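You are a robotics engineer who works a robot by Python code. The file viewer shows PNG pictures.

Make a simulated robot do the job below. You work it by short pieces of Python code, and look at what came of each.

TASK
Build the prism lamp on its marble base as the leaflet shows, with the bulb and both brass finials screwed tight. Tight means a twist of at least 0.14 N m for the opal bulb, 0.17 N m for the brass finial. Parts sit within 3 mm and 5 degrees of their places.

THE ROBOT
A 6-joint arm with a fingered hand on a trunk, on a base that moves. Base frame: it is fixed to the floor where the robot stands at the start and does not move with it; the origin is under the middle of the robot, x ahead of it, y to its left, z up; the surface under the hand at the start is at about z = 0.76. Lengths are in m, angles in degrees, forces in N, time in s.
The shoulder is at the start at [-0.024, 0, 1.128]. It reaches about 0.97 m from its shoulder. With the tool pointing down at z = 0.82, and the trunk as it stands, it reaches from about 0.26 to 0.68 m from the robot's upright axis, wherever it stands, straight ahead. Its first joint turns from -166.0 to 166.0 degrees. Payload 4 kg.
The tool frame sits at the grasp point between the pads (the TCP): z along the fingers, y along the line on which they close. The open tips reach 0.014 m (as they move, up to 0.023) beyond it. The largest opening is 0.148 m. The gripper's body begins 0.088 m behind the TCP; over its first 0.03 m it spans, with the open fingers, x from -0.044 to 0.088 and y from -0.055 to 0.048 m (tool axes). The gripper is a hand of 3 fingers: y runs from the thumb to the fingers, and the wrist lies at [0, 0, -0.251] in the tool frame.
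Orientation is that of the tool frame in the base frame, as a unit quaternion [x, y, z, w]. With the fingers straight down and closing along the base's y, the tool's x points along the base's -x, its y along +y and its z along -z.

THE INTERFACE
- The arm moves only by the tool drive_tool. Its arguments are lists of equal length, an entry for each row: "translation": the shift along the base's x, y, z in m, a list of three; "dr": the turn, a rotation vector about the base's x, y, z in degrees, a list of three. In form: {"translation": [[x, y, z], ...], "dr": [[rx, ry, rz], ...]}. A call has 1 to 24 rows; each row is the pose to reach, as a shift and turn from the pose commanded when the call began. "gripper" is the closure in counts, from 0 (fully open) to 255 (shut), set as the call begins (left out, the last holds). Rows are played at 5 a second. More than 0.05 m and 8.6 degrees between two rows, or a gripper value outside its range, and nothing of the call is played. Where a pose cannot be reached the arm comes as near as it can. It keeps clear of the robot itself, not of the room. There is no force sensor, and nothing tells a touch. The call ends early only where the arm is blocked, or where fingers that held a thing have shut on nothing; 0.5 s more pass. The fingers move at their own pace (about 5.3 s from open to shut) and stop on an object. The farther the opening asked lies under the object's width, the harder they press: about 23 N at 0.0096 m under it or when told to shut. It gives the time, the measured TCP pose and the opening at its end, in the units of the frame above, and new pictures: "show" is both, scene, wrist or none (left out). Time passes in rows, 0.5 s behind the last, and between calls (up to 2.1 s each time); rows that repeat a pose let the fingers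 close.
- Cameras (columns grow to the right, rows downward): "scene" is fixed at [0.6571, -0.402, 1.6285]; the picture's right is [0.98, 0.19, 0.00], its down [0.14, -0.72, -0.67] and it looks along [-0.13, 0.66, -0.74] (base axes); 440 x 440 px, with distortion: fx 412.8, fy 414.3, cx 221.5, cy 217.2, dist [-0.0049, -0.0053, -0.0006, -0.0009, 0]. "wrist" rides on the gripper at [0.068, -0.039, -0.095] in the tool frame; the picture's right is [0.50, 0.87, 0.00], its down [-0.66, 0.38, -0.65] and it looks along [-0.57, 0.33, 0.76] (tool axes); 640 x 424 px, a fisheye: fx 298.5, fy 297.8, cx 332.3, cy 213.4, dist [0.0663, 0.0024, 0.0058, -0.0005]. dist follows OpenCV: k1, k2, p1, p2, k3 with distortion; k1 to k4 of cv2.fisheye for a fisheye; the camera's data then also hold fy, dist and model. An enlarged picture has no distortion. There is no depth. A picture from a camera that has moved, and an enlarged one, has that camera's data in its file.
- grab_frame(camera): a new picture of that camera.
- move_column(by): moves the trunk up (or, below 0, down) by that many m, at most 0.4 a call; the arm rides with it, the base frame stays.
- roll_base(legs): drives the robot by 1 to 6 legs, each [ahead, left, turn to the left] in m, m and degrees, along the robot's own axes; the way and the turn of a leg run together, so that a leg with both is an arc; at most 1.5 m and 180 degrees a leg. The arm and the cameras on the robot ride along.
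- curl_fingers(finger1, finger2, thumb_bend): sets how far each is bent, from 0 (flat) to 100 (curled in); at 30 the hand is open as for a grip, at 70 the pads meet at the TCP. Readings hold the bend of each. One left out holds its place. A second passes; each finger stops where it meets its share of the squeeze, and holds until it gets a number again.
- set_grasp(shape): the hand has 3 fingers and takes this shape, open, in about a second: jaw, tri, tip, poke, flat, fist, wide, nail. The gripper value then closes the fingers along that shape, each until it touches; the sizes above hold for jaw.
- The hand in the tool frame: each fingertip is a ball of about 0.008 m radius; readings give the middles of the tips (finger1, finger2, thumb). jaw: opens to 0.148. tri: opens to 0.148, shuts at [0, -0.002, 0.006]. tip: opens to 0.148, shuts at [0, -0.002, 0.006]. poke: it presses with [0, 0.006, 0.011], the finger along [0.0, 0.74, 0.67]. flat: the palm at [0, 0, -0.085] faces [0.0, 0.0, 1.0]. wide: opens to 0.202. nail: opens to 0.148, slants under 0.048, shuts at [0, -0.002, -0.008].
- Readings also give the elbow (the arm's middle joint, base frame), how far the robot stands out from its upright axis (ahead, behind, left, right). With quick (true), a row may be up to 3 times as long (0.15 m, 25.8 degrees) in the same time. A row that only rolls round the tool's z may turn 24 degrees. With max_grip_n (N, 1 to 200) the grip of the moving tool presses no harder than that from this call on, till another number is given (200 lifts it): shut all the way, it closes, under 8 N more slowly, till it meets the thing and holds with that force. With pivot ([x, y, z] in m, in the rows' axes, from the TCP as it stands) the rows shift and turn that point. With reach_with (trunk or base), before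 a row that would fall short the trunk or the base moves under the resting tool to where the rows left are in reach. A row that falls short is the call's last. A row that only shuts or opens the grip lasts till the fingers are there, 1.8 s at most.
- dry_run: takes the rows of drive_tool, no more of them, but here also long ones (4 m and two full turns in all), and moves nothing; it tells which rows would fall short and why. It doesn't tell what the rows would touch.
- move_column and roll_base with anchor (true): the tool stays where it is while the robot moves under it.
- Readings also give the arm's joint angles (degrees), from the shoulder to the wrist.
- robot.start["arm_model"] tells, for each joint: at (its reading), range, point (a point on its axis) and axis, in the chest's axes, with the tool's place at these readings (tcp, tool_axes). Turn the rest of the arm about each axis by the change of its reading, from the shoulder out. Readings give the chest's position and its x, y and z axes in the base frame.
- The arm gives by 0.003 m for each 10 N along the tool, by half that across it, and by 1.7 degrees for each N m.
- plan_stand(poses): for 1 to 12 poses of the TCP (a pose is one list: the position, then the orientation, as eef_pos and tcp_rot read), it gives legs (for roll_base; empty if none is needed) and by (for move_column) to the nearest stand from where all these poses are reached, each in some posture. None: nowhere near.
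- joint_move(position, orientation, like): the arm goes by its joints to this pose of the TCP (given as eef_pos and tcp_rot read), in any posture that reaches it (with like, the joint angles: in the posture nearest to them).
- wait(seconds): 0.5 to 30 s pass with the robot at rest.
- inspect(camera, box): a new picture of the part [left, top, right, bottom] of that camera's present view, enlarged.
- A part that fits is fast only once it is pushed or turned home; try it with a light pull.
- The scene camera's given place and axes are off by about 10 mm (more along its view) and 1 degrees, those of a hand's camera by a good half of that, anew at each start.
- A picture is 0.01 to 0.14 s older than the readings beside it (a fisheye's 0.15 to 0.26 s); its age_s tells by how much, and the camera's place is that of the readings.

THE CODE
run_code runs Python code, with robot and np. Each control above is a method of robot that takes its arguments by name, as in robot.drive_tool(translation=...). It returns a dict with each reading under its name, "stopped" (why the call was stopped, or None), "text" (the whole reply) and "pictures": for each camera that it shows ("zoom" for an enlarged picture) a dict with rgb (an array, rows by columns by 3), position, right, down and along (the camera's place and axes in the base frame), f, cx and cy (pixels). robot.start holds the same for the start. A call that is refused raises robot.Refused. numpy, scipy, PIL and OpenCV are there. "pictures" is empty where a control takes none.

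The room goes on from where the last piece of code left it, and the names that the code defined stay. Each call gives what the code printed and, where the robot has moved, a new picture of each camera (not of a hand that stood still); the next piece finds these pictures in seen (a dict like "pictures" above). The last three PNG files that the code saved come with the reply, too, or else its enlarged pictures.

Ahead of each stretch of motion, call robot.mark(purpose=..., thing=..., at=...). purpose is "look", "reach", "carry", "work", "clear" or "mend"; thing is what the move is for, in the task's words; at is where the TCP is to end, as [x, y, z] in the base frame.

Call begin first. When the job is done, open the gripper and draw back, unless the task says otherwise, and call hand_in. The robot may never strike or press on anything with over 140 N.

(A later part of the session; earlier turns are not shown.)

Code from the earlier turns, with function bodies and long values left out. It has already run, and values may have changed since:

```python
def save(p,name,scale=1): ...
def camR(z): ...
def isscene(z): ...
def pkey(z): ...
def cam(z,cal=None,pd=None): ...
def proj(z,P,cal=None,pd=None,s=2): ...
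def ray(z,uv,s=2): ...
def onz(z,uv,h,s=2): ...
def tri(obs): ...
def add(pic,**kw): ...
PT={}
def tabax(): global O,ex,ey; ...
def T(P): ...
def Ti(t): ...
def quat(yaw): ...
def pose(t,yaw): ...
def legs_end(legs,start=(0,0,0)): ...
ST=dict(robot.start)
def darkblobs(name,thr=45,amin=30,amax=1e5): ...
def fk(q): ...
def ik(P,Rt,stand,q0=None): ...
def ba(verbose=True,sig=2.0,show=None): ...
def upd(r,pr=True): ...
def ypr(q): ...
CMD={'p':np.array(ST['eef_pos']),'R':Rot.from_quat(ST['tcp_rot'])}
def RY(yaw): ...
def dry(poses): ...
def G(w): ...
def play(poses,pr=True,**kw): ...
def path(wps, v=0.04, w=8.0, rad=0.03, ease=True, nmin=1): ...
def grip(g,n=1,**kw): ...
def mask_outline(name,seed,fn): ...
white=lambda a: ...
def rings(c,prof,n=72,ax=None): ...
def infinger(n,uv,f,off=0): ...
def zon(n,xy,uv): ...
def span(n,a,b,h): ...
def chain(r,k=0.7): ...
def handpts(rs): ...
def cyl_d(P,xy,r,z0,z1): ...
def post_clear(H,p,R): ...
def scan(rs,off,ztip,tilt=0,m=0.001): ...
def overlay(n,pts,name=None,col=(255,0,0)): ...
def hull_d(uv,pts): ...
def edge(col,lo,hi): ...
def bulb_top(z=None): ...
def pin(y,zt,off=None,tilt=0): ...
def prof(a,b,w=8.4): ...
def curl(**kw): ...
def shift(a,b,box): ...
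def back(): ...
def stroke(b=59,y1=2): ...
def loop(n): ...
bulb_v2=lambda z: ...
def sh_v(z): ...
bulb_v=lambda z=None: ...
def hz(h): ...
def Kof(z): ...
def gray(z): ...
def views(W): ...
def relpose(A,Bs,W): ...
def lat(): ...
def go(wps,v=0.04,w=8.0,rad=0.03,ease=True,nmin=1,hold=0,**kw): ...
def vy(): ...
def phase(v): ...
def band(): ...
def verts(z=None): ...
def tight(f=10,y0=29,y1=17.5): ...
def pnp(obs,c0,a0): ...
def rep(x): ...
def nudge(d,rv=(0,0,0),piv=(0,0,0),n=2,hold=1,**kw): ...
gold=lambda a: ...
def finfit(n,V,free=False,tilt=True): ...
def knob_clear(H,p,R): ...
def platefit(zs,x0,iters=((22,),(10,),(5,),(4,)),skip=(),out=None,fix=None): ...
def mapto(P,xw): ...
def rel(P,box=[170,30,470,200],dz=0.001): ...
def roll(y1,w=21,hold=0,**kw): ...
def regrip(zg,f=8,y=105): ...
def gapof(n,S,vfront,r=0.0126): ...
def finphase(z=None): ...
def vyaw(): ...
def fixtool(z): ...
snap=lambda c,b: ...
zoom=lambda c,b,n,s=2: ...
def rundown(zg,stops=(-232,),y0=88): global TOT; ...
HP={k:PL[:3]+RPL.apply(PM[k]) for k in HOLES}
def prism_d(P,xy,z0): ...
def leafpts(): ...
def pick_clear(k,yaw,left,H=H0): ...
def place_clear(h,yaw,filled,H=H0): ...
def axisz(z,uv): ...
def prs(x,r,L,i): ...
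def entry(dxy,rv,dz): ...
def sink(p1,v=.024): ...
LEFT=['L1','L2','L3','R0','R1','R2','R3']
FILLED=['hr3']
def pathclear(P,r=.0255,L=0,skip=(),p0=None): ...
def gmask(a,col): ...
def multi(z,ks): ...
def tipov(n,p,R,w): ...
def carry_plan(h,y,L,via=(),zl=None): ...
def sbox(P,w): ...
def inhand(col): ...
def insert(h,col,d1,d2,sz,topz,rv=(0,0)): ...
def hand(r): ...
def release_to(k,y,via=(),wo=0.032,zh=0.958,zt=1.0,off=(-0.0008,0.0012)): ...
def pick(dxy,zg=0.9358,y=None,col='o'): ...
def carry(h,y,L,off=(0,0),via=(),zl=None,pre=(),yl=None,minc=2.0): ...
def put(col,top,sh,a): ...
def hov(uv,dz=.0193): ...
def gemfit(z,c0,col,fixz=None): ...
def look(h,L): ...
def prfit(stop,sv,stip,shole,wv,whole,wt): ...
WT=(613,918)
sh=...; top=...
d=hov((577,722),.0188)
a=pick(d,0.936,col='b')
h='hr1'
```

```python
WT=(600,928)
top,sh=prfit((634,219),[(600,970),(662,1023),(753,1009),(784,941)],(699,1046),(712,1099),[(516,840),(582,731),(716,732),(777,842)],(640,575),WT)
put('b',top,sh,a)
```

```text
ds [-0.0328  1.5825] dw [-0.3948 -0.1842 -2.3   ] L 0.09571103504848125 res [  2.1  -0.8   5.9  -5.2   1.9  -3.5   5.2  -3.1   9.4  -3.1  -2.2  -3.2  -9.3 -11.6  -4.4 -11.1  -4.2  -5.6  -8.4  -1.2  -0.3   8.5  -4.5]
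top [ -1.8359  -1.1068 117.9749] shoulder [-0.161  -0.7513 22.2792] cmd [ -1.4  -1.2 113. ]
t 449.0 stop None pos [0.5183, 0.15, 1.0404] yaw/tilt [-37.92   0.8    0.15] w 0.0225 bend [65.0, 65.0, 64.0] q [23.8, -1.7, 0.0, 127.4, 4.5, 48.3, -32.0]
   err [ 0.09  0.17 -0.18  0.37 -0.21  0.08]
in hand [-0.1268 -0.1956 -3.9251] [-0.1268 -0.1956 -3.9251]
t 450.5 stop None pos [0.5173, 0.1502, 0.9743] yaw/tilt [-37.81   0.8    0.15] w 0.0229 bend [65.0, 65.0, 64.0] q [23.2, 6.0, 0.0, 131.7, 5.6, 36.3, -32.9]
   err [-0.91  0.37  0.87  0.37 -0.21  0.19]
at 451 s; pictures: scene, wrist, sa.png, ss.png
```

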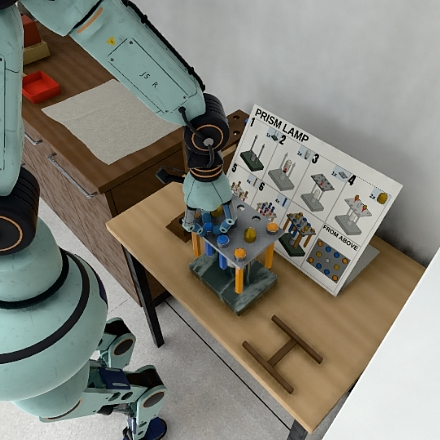

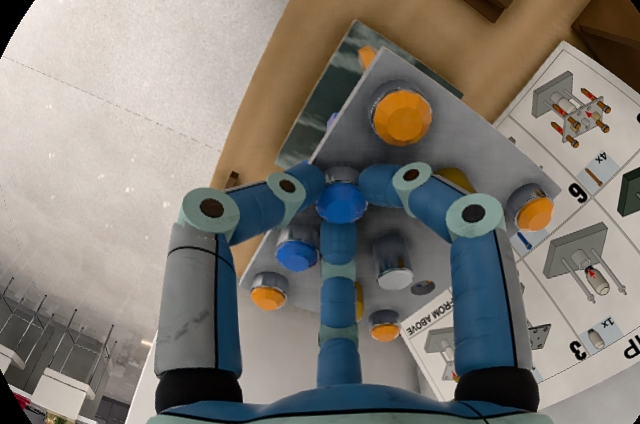

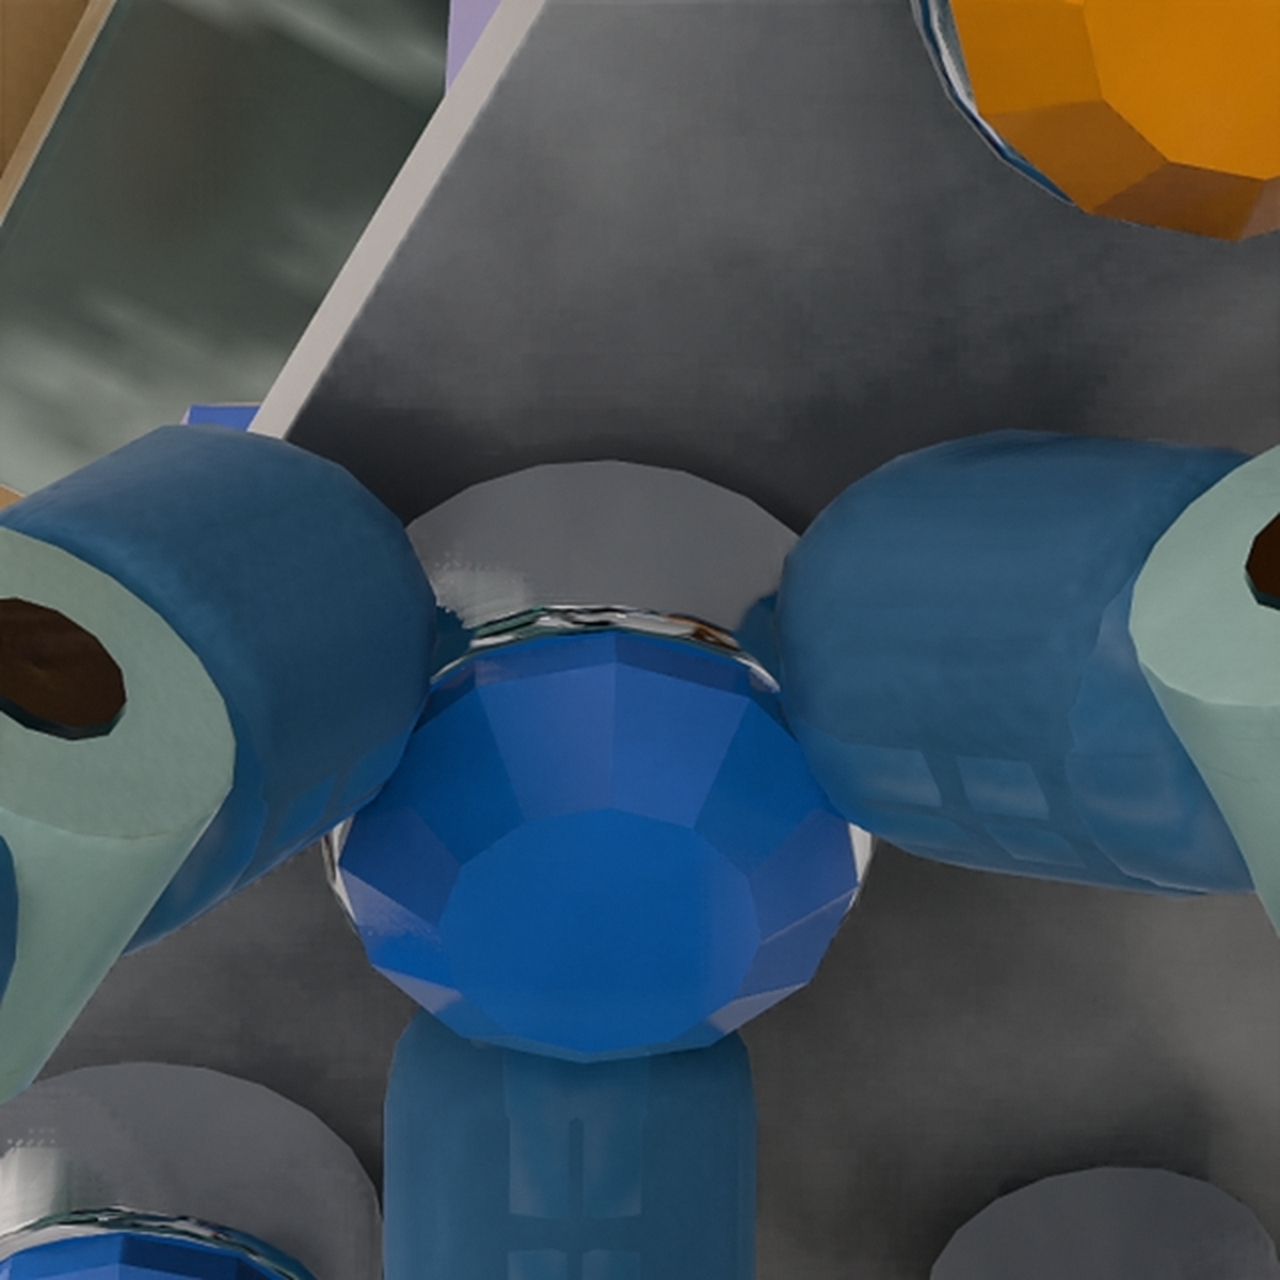

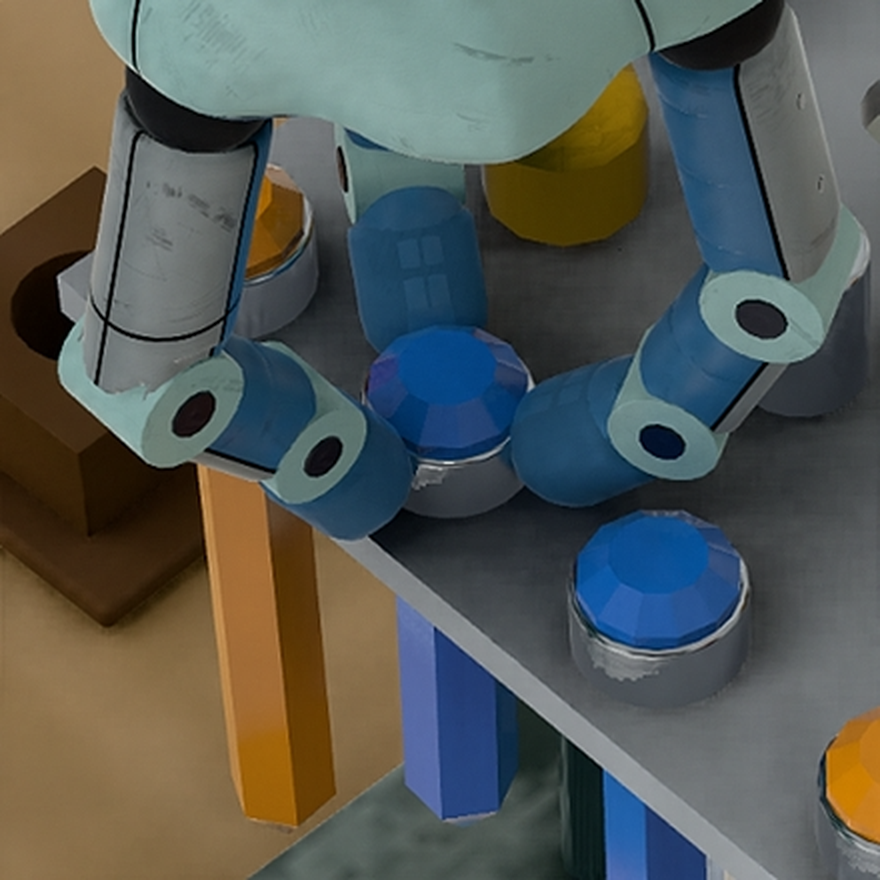

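```python
FILLED.append('hr1');print((onz('ss',(448,366),HP[h][2]+.018)-HP[h])*1e3)
xy=PT['L2'][:2];c=pathclear(path([np.r_[CMD['p'][:2],1.04,CMD['yaw']],np.r_[xy,1.0,-32],np.r_[xy,.958,-32]],v=.045),r=.024)
assert c.get('leaf',(99,))[0]>12,c
d=release_to('L2',-32,wo=0.031,off=(-0.0017,0.0005))
```

```text
[ 0.9511  1.0751 18.    ]
{'knob': (12.5, 1, [0.518, 0.15, 0.973, -38.0]), 'hr0': (5.5, 0, [0.518, 0.15, 0.973, -38.0]), 'hr2': (3.6, 1, [0.518, 0.15, 0.973, -38.0]), 'hr1': (2.8, 0, [0.518, 0.15, 0.976, -38.0]), 'fin': (7.0, 0, [0.518, 0.15, 0.973, -38.0]), 'L2': (11.4, 1, [0.476, 0.573, 0.958, -32.0])}
t 455.0 stop None pos [0.4764, 0.5706, 0.9592] yaw/tilt [-31.94   0.14  -0.08] w 0.0326 bend [62.0, 62.0, 61.0] q [-17.8, 42.7, 0.0, 68.6, -2.5, 61.8, 7.6]
   err [ 0.89 -2.52  1.2  -0.08  0.14  0.06]
gem-tcp [ -2.2307   0.8782 -16.5958] 0.99 prior [  1.7    -0.5   -19.203]
at 455 s; pictures: scene, wrist, hvs_o.png, hv.png
```

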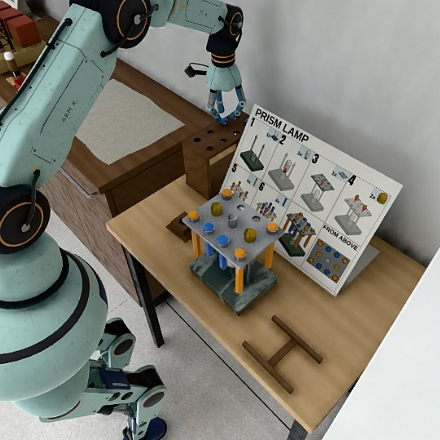

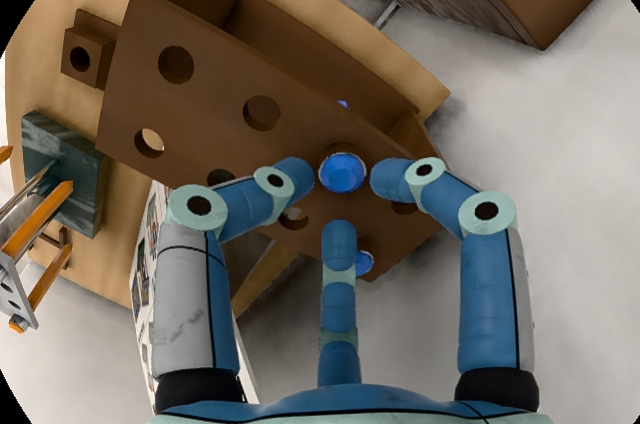

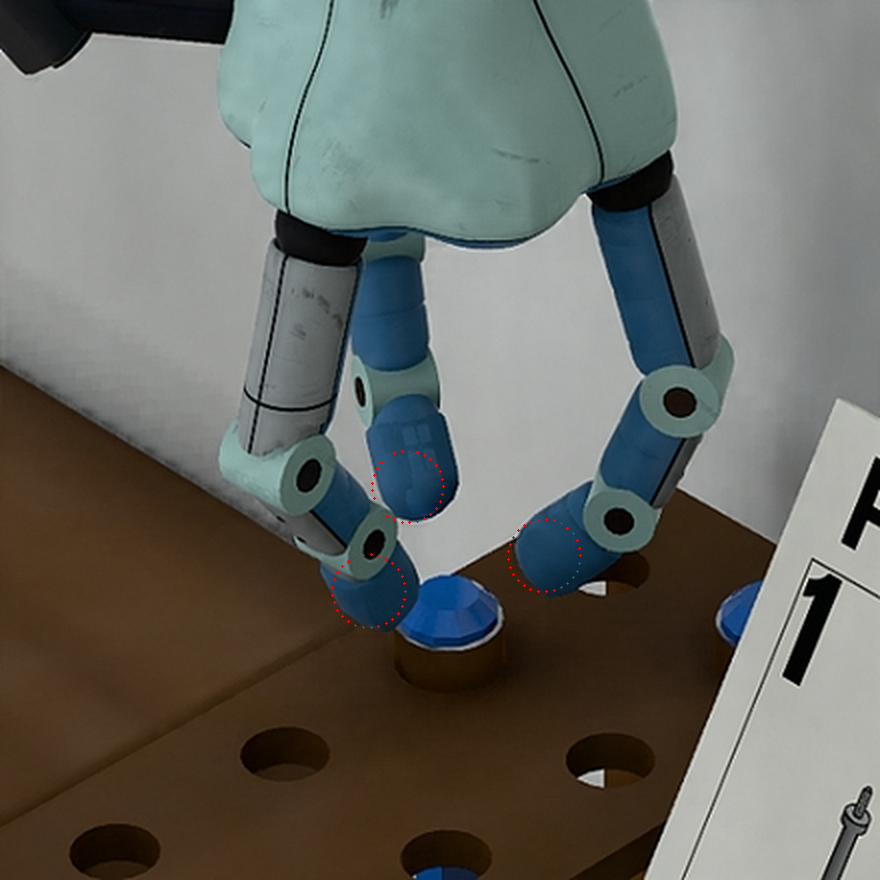

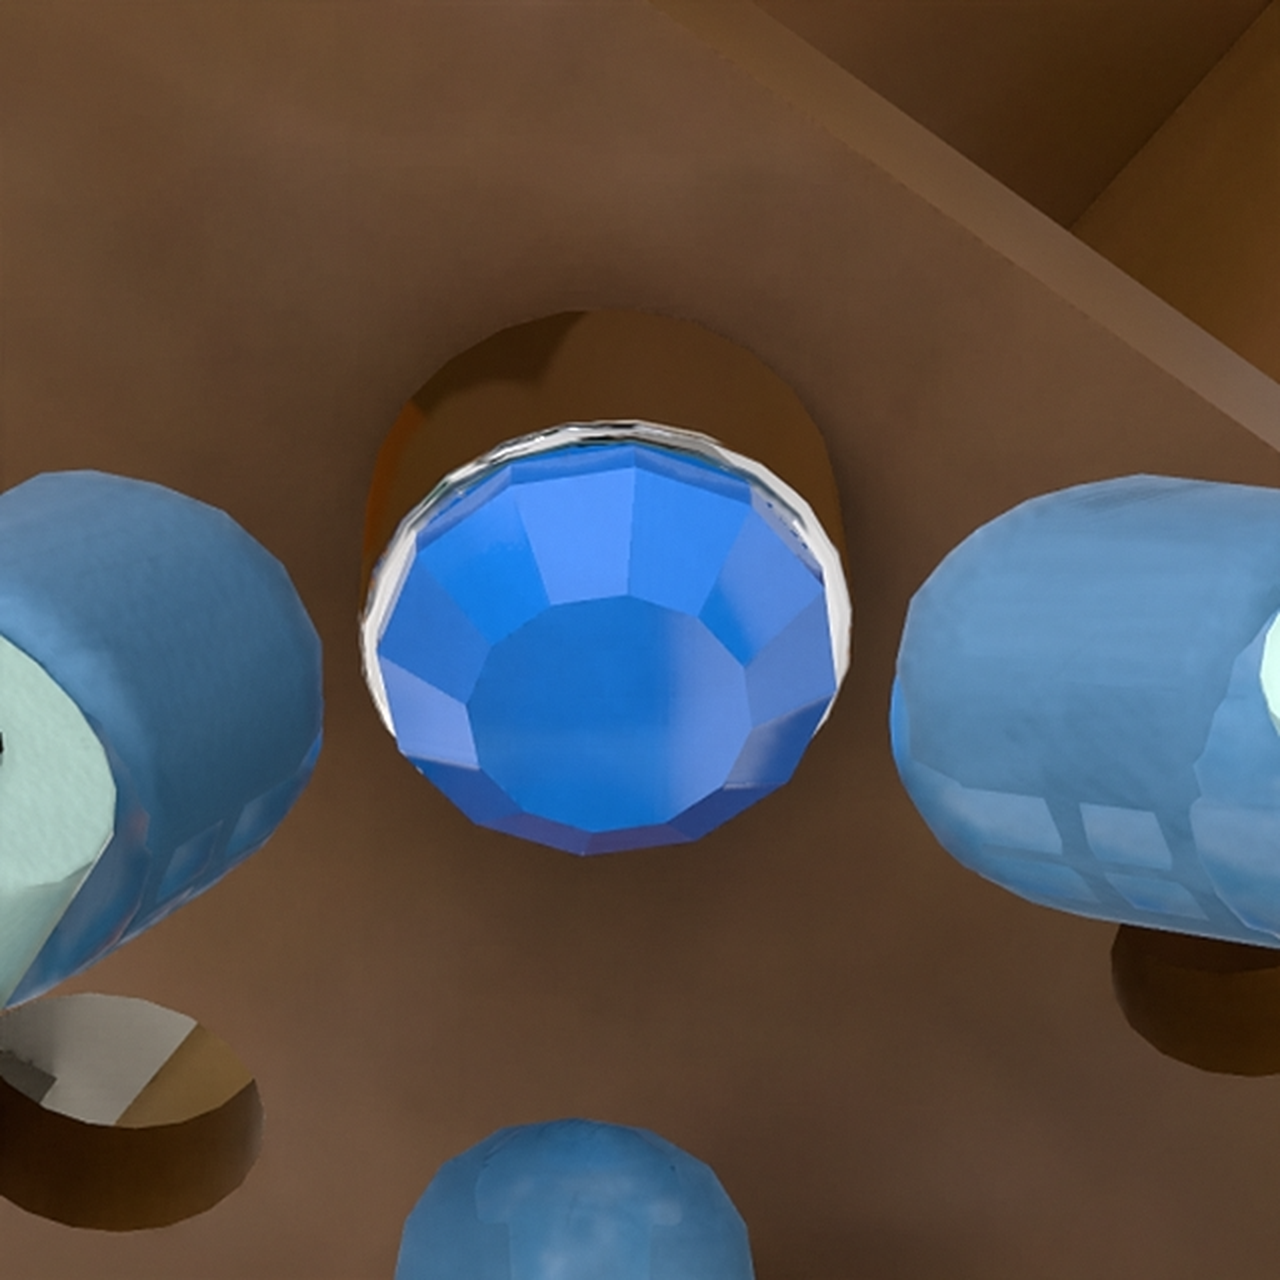

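```python
d=hov((610,714),.0187)
a=pick(d,0.936,col='b')
assert -5.8<a[2]<-1.8 and 0.017<ST['width']<0.0245
h='hl2';LEFT.remove('L2');carry(h,-30,.105,off=(0,0),minc=8)
```

```text
gem-tcp [ -0.8416   1.0157 -18.7   ]
t 456.2 stop None pos [0.4748, 0.572, 0.9376] yaw/tilt [-31.8    0.14  -0.08] w 0.0326 bend [62.0, 62.0, 61.0] q [-17.9, 44.3, 0.0, 69.3, -2.6, 59.4, 7.8]
   err [ 0.13 -2.14  1.6  -0.08  0.14  0.2 ]
t 457.4 stop None pos [0.4748, 0.572, 0.9373] yaw/tilt [-31.8    0.14  -0.08] w 0.0234 bend [65.0, 65.0, 64.0] q [-17.9, 44.3, 0.0, 69.3, -2.6, 59.4, 7.8]
   err [ 0.13 -2.14  1.3  -0.08  0.14  0.2 ]
[[0.0147, 0.0093, 0.0056], [-0.0146, 0.0086, 0.0047], [-0.0001, -0.0182, 0.0053]]
in hand [-0.1189 -0.1834 -2.9902]
18 {}
t 461.4 stop None pos [0.6108, 0.1983, 1.0725] yaw/tilt [-30.13   0.08   0.14] w 0.0223 bend [65.0, 65.0, 64.0] q [22.8, 9.2, 0.0, 106.3, 3.5, 57.6, -37.5]
   err [ 0.09 -0.19  0.59  0.14  0.08 -0.13]
at 461 s; pictures: scene, wrist, pk.png, lw.png, ls.png
```

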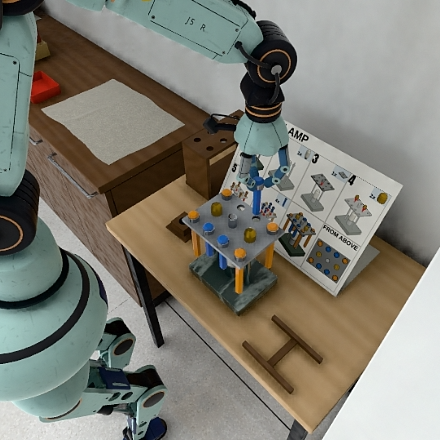

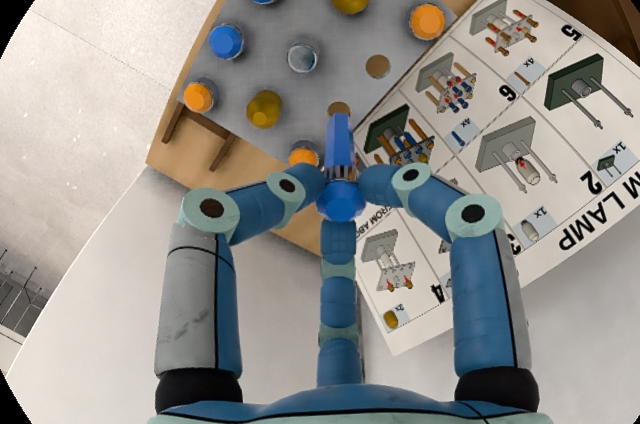

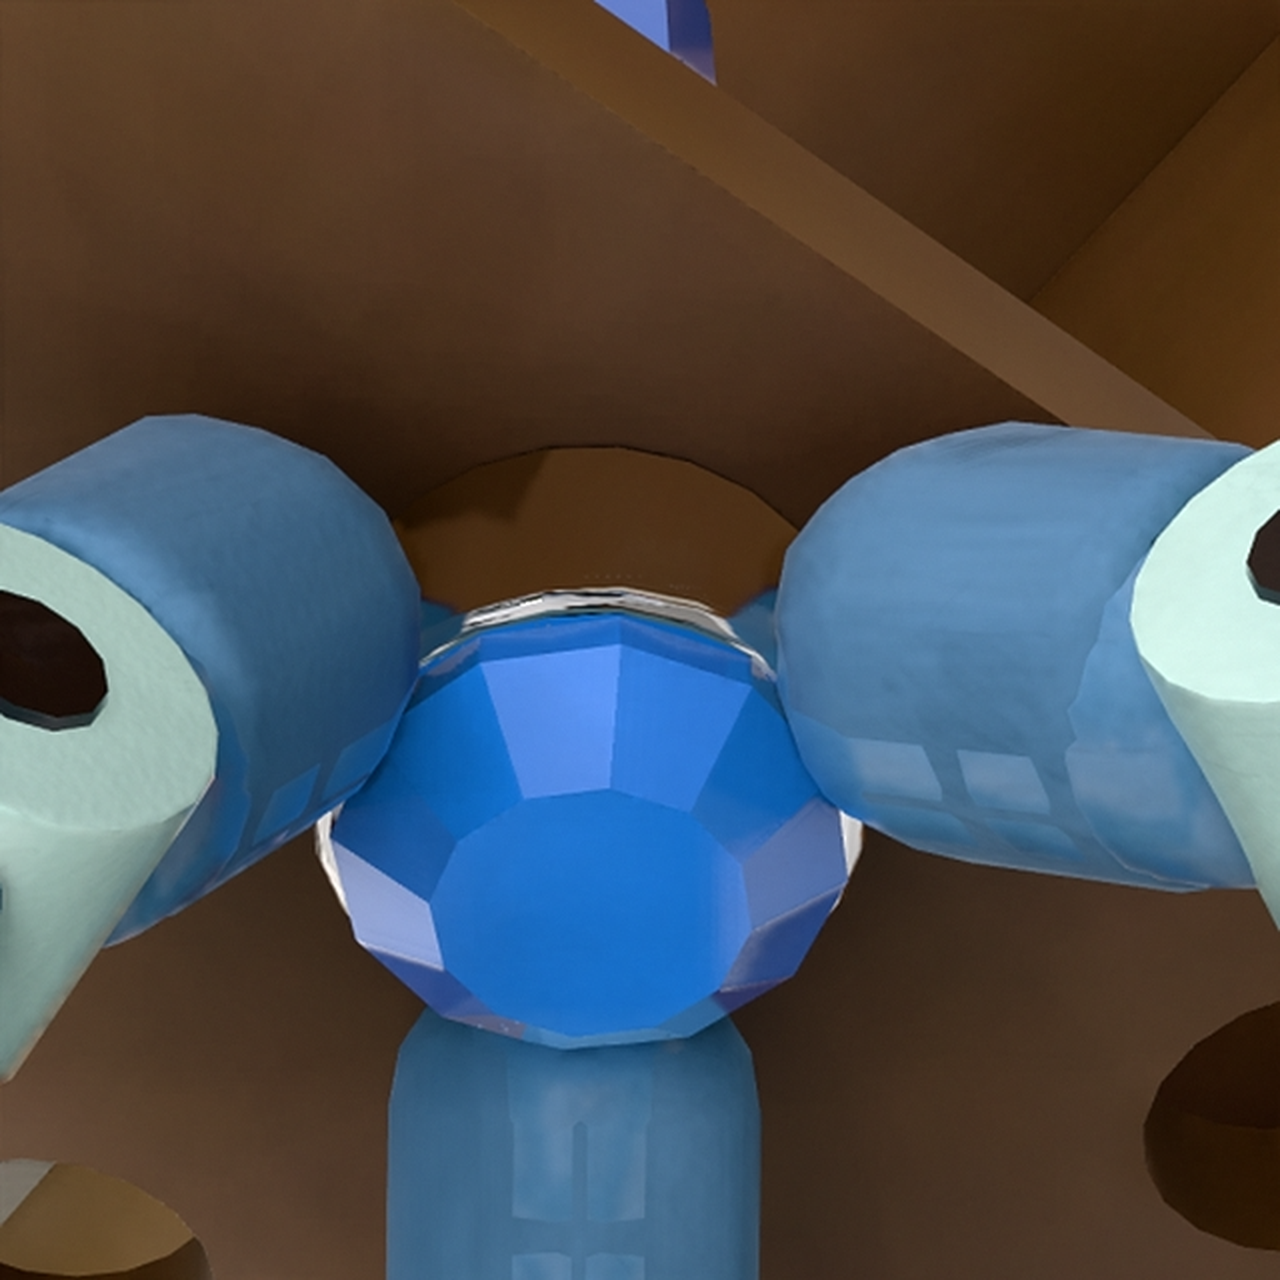

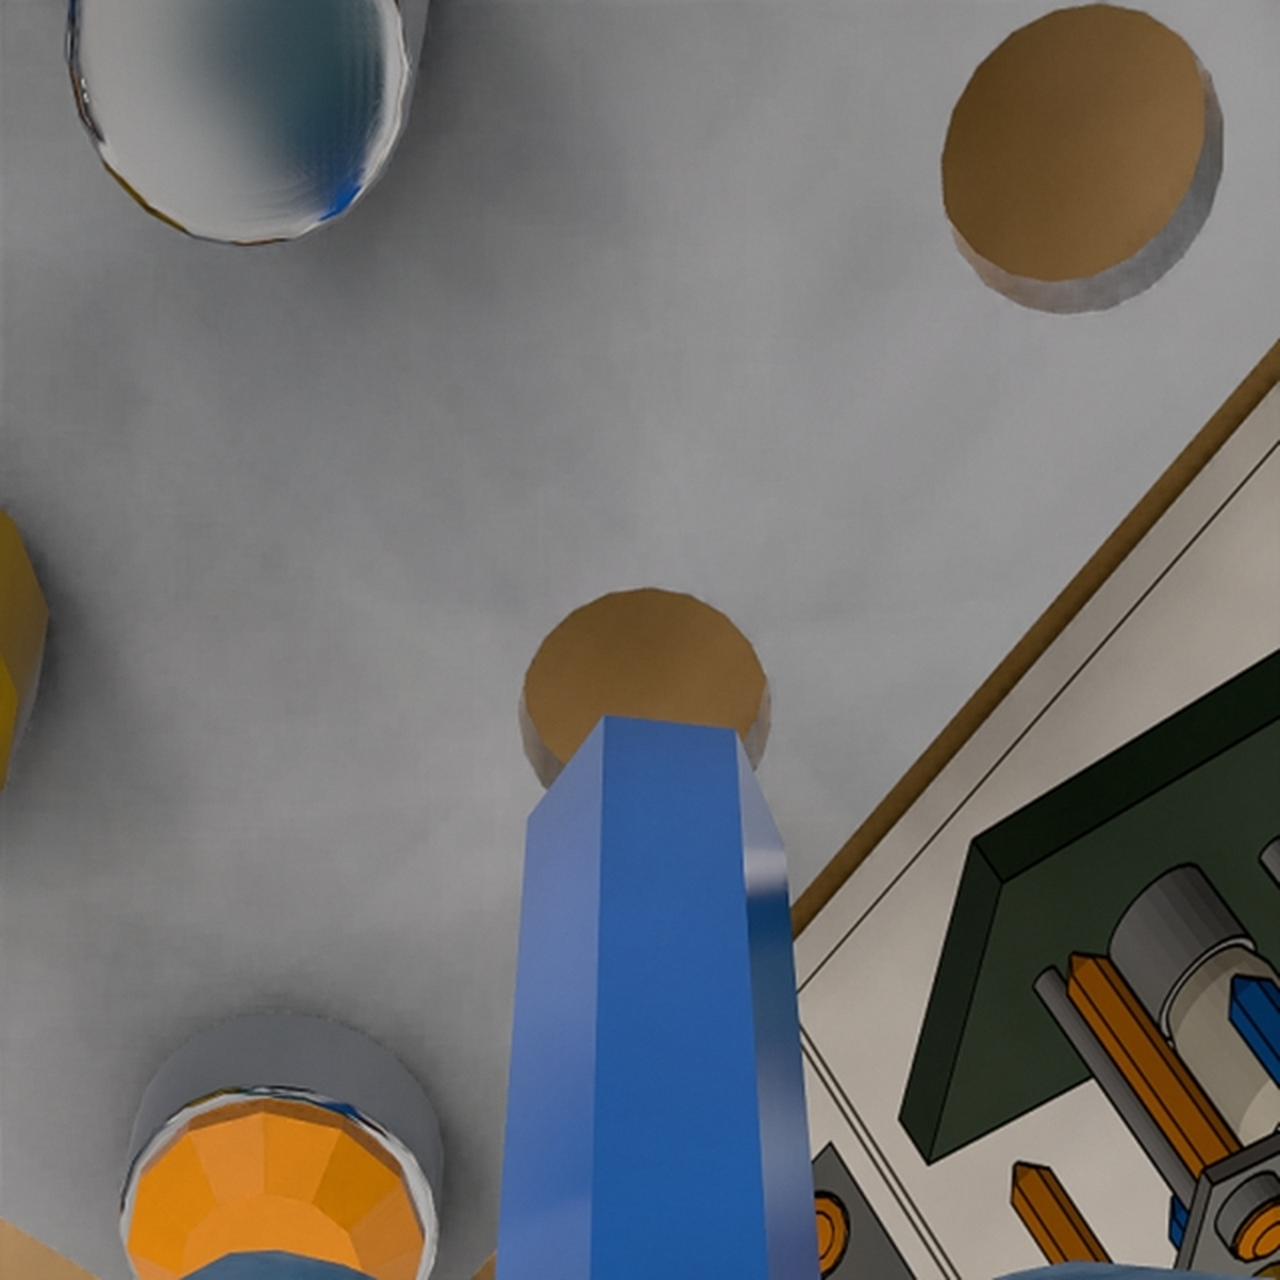

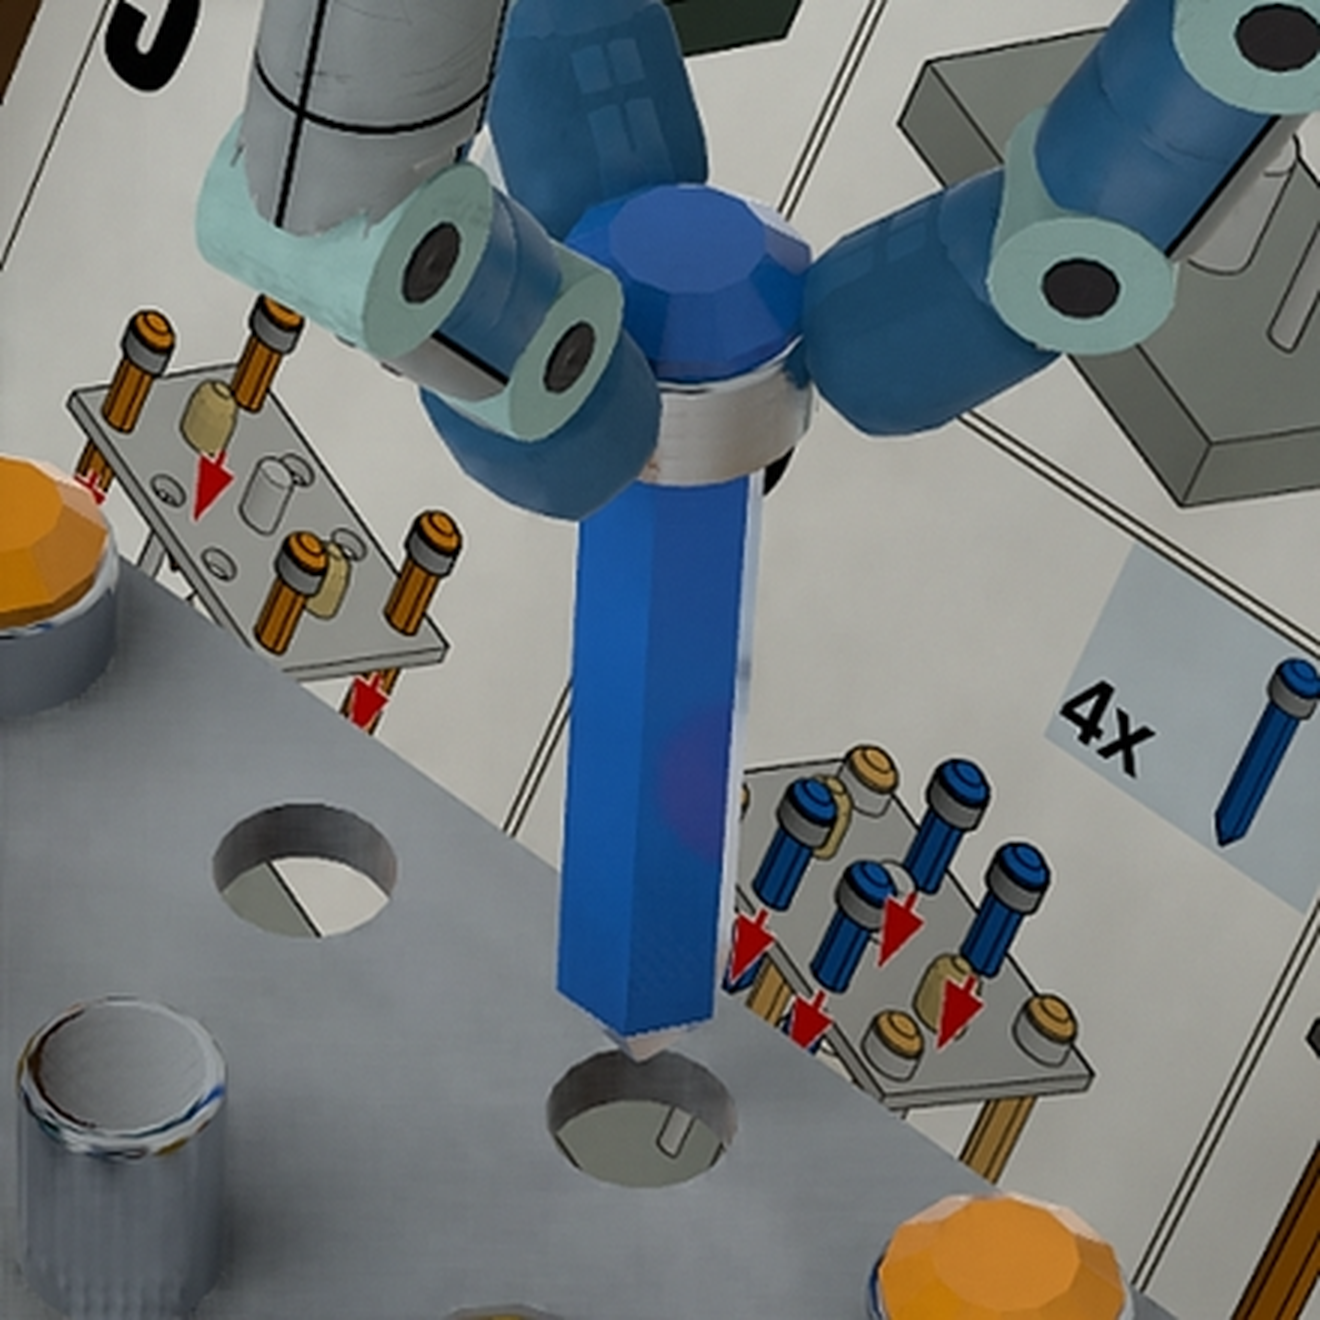

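```python
WT=(592,915)
top,sh=prfit((685,238),[(557,989),(624,1035),(712,1019)],(640,1064),(642,1118),[(528,818),(604,715),(736,730),(785,845)],(645,587),WT)
put('b',top,sh,a)
FILLED.append('hl2');xy=PT['R3'][:2]
for y in (-30,-37,-45):
    via=[np.r_[Ti([-0.25,0.23,0])[:2],1.065,y]]
    print(y,pathclear(path([np.r_[CMD['p'][:2],1.04,CMD['yaw']],*via,np.r_[xy,1.06,y],np.r_[xy,.936,y]],v=.045),r=.024))
for y in (-10,-20,-30,-37,-45,-55,-65): print(y,pathclear(np.array([np.r_[xy,.936,y]]),r=.024,p0=np.r_[xy,1.07,y],skip=('R3',)))
```

```text
ds [3.237  3.1798] dw [ 1.0995 -1.5122 -2.3   ] L 0.09568201064766228 res [ 1.  -0.5  1.8 -1.9  1.9  1.1  3.2 -0.5  0.4 -3.2 -2.9 -4.4 -0.3 -4.  -0.3 -2.3 -2.4  0.1 -0.4  3.  -4.1]
top [ -1.7143  -0.571  116.6656] shoulder [-0.4951  0.2517 20.9949] cmd [ -1.4  -1.2 113. ]
t 462.8 stop None pos [0.612, 0.1978, 1.0424] yaw/tilt [-30.13  -0.03   0.11] w 0.0223 bend [65.0, 65.0, 64.0] q [22.7, 11.5, 0.0, 108.5, 3.7, 53.1, -37.8]
   err [ 0.79 -0.44  0.49  0.11 -0.03 -0.13]
in hand [-0.1201 -0.1851 -3.1243] [-0.1201 -0.1851 -3.1243]
t 464.4 stop None pos [0.6124, 0.1965, 0.974] yaw/tilt [-30.13   0.08   0.14] w 0.0224 bend [65.0, 65.0, 64.0] q [22.3, 17.7, 0.0, 112.3, 4.3, 43.2, -38.3]
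   err [ 0.49 -2.39 -0.42  0.14  0.08 -0.13]
-30 {'knob': (11.1, 2, [0.612, 0.199, 0.974, -30.0]), 'hl3': (7.2, 1, [0.612, 0.199, 0.974, -30.0]), 'hl2': (2.9, 0, [0.612, 0.199, 0.974, -30.0]), 'fin': (6.7, 2, [0.612, 0.199, 0.974, -30.0]), 'R3': (3.5, 0, [0.548, 0.581, 0.936, -30.0]), 'leaf': (8.8, 3, [0.548, 0.581, 0.936, -30.0])}
-37 {'knob': (11.1, 2, [0.612, 0.199, 0.974, -30.0]), 'hl3': (7.2, 1, [0.612, 0.199, 0.974, -30.0]), 'hl2': (2.9, 0, [0.612, 0.199, 0.974, -30.0]), 'fin': (6.7, 2, [0.612, 0.199, 0.974, -30.0]), 'R3': (3.5, 2, [0.548, 0.581, 0.936, -37.0]), 'leaf': (7.9, 3, [0.548, 0.581, 0.936, -37.0])}
-45 {'knob': (11.1, 2, [0.612, 0.199, 0.974, -30.0]), 'hl3': (7.2, 1, [0.612, 0.199, 0.974, -30.0]), 'hl2': (2.9, 0, [0.612, 0.199, 0.974, -30.0]), 'fin': (6.7, 2, [0.612, 0.199, 0.974, -30.0]), 'R3': (3.5, 0, [0.548, 0.581, 0.936, -45.0]), 'leaf': (8.8, 3, [0.548, 0.581, 0.936, -45.0])}
-10 {'leaf': (11.4, 3, [0.548, 0.581, 0.936, -10.0])}
-20 {'leaf': (10.5, 3, [0.548, 0.581, 0.936, -20.0])}
-30 {'leaf': (8.8, 3, [0.548, 0.581, 0.936, -30.0])}
-37 {'leaf': (7.9, 3, [0.548, 0.581, 0.936, -37.0])}
-45 {'leaf': (8.8, 3, [0.548, 0.581, 0.936, -45.0])}
-55 {'leaf': (10.1, 3, [0.548, 0.581, 0.936, -55.0])}
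-65 {'leaf': (11.4, 3, [0.548, 0.581, 0.936, -65.0])}
at 464 s; pictures: scene, wrist, sa.png, ss.png
```

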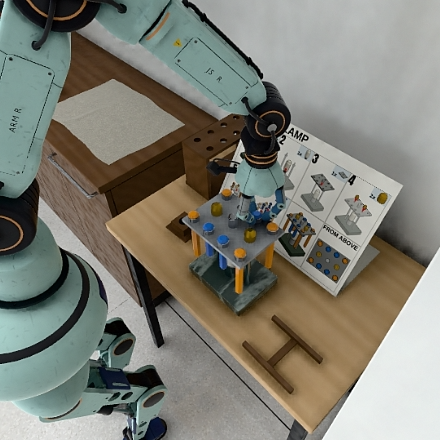

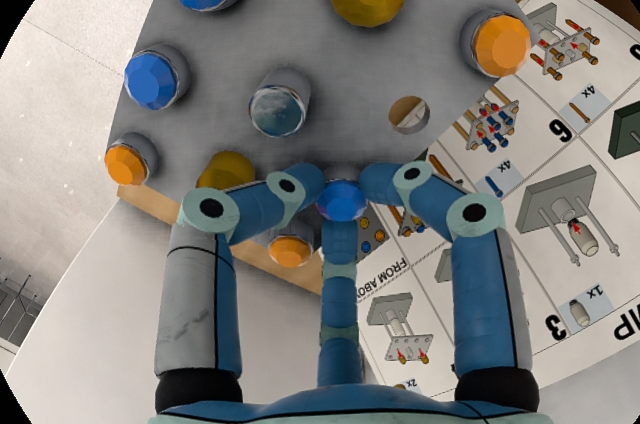

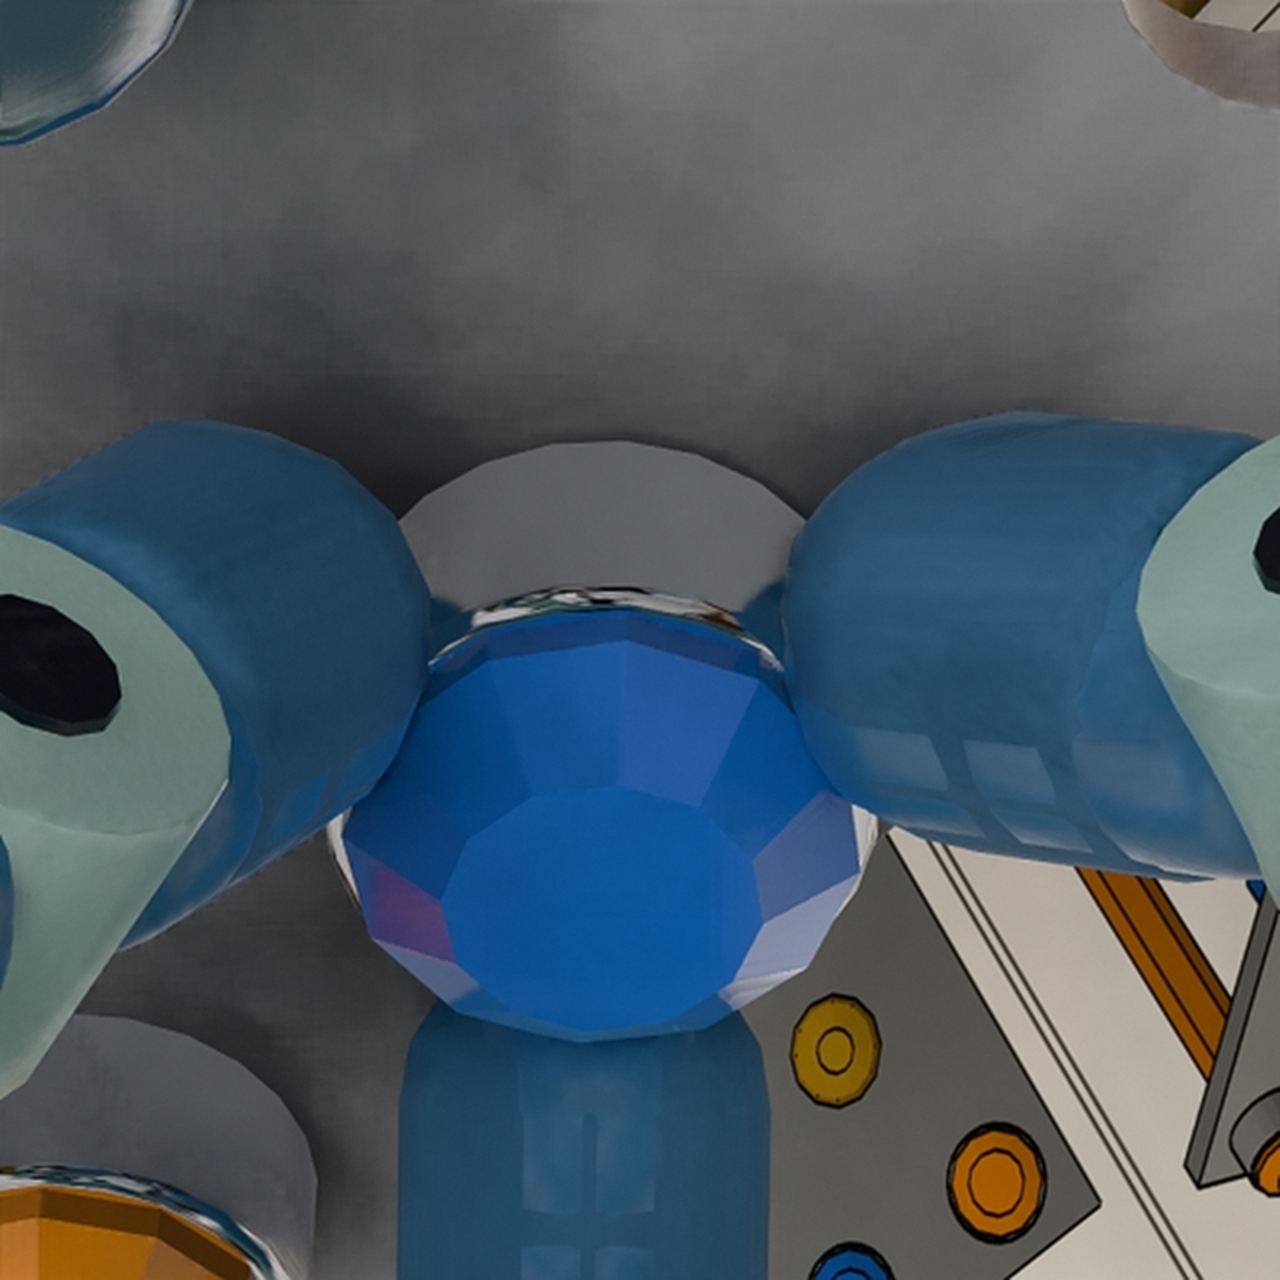

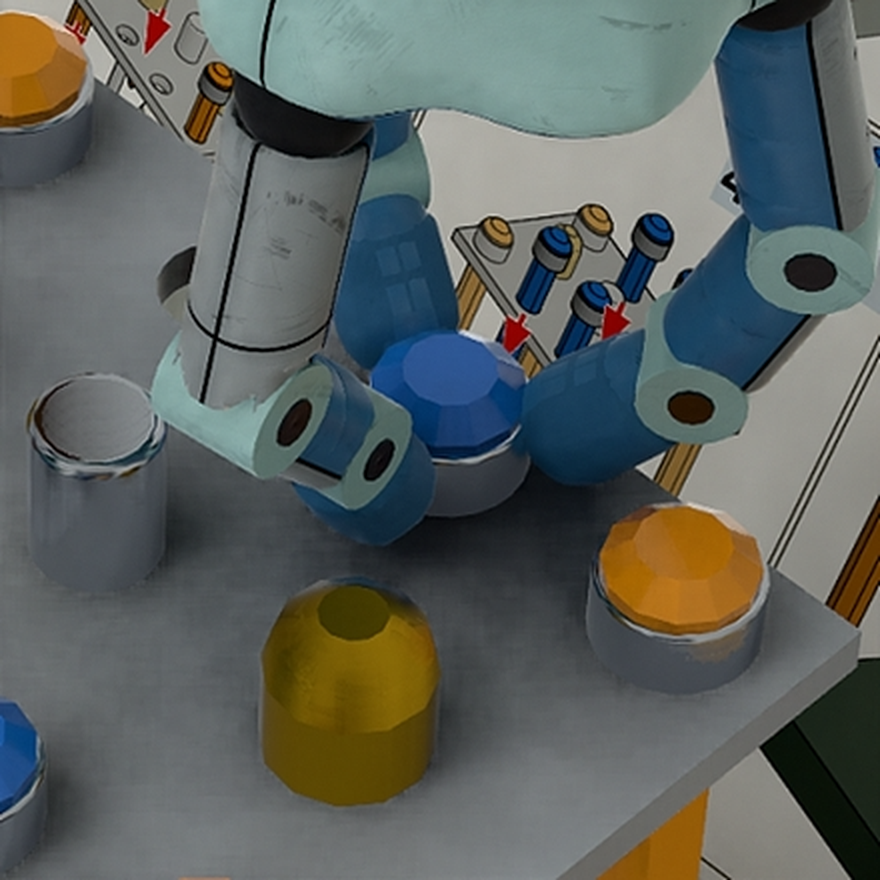

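```python
y=-28;via=[np.r_[Ti([-0.255,0.23,0])[:2],1.065,y]];xy=PT['R3'][:2]+[-.002,.001]
c=pathclear(path([np.r_[CMD['p'][:2],1.04,CMD['yaw']],*via,np.r_[xy,1.06,y],np.r_[xy,.958,y]],v=.045),r=.024);print(c)
assert c.get('leaf',(99,))[0]>14
d=release_to('R3',y,via=via,wo=0.031,zt=1.06,off=(-0.002,0.001))
```

```text
{'knob': (11.1, 2, [0.612, 0.199, 0.974, -30.0]), 'hl3': (7.2, 1, [0.612, 0.199, 0.974, -30.0]), 'hl2': (2.9, 0, [0.612, 0.199, 0.974, -30.0]), 'fin': (6.7, 2, [0.612, 0.199, 0.974, -30.0]), 'R3': (11.6, 1, [0.546, 0.582, 0.958, -28.0])}
{'knob': (11.2, 2, [0.612, 0.199, 0.974, -30.0]), 'hl3': (7.3, 1, [0.612, 0.199, 0.974, -30.0]), 'hl2': (2.4, 0, [0.612, 0.199, 0.974, -30.0]), 'fin': (6.9, 2, [0.612, 0.199, 0.974, -30.0]), 'R3': (11.3, 1, [0.546, 0.582, 0.958, -28.0])}
t 469.1 stop None pos [0.5453, 0.5814, 0.9592] yaw/tilt [-28.13  -0.11  -0.03] w 0.0316 bend [62.0, 62.0, 61.0] q [-12.8, 50.1, 0.0, 53.6, -1.7, 69.0, -1.7]
   err [-0.84 -0.27  1.2  -0.03 -0.11 -0.13]
gem-tcp [  6.1886   1.3089 -24.5709] 2.31 prior [  2.      -1.     -19.2034]
at 469 s; pictures: scene, wrist, hvs_o.png, hv.png
```

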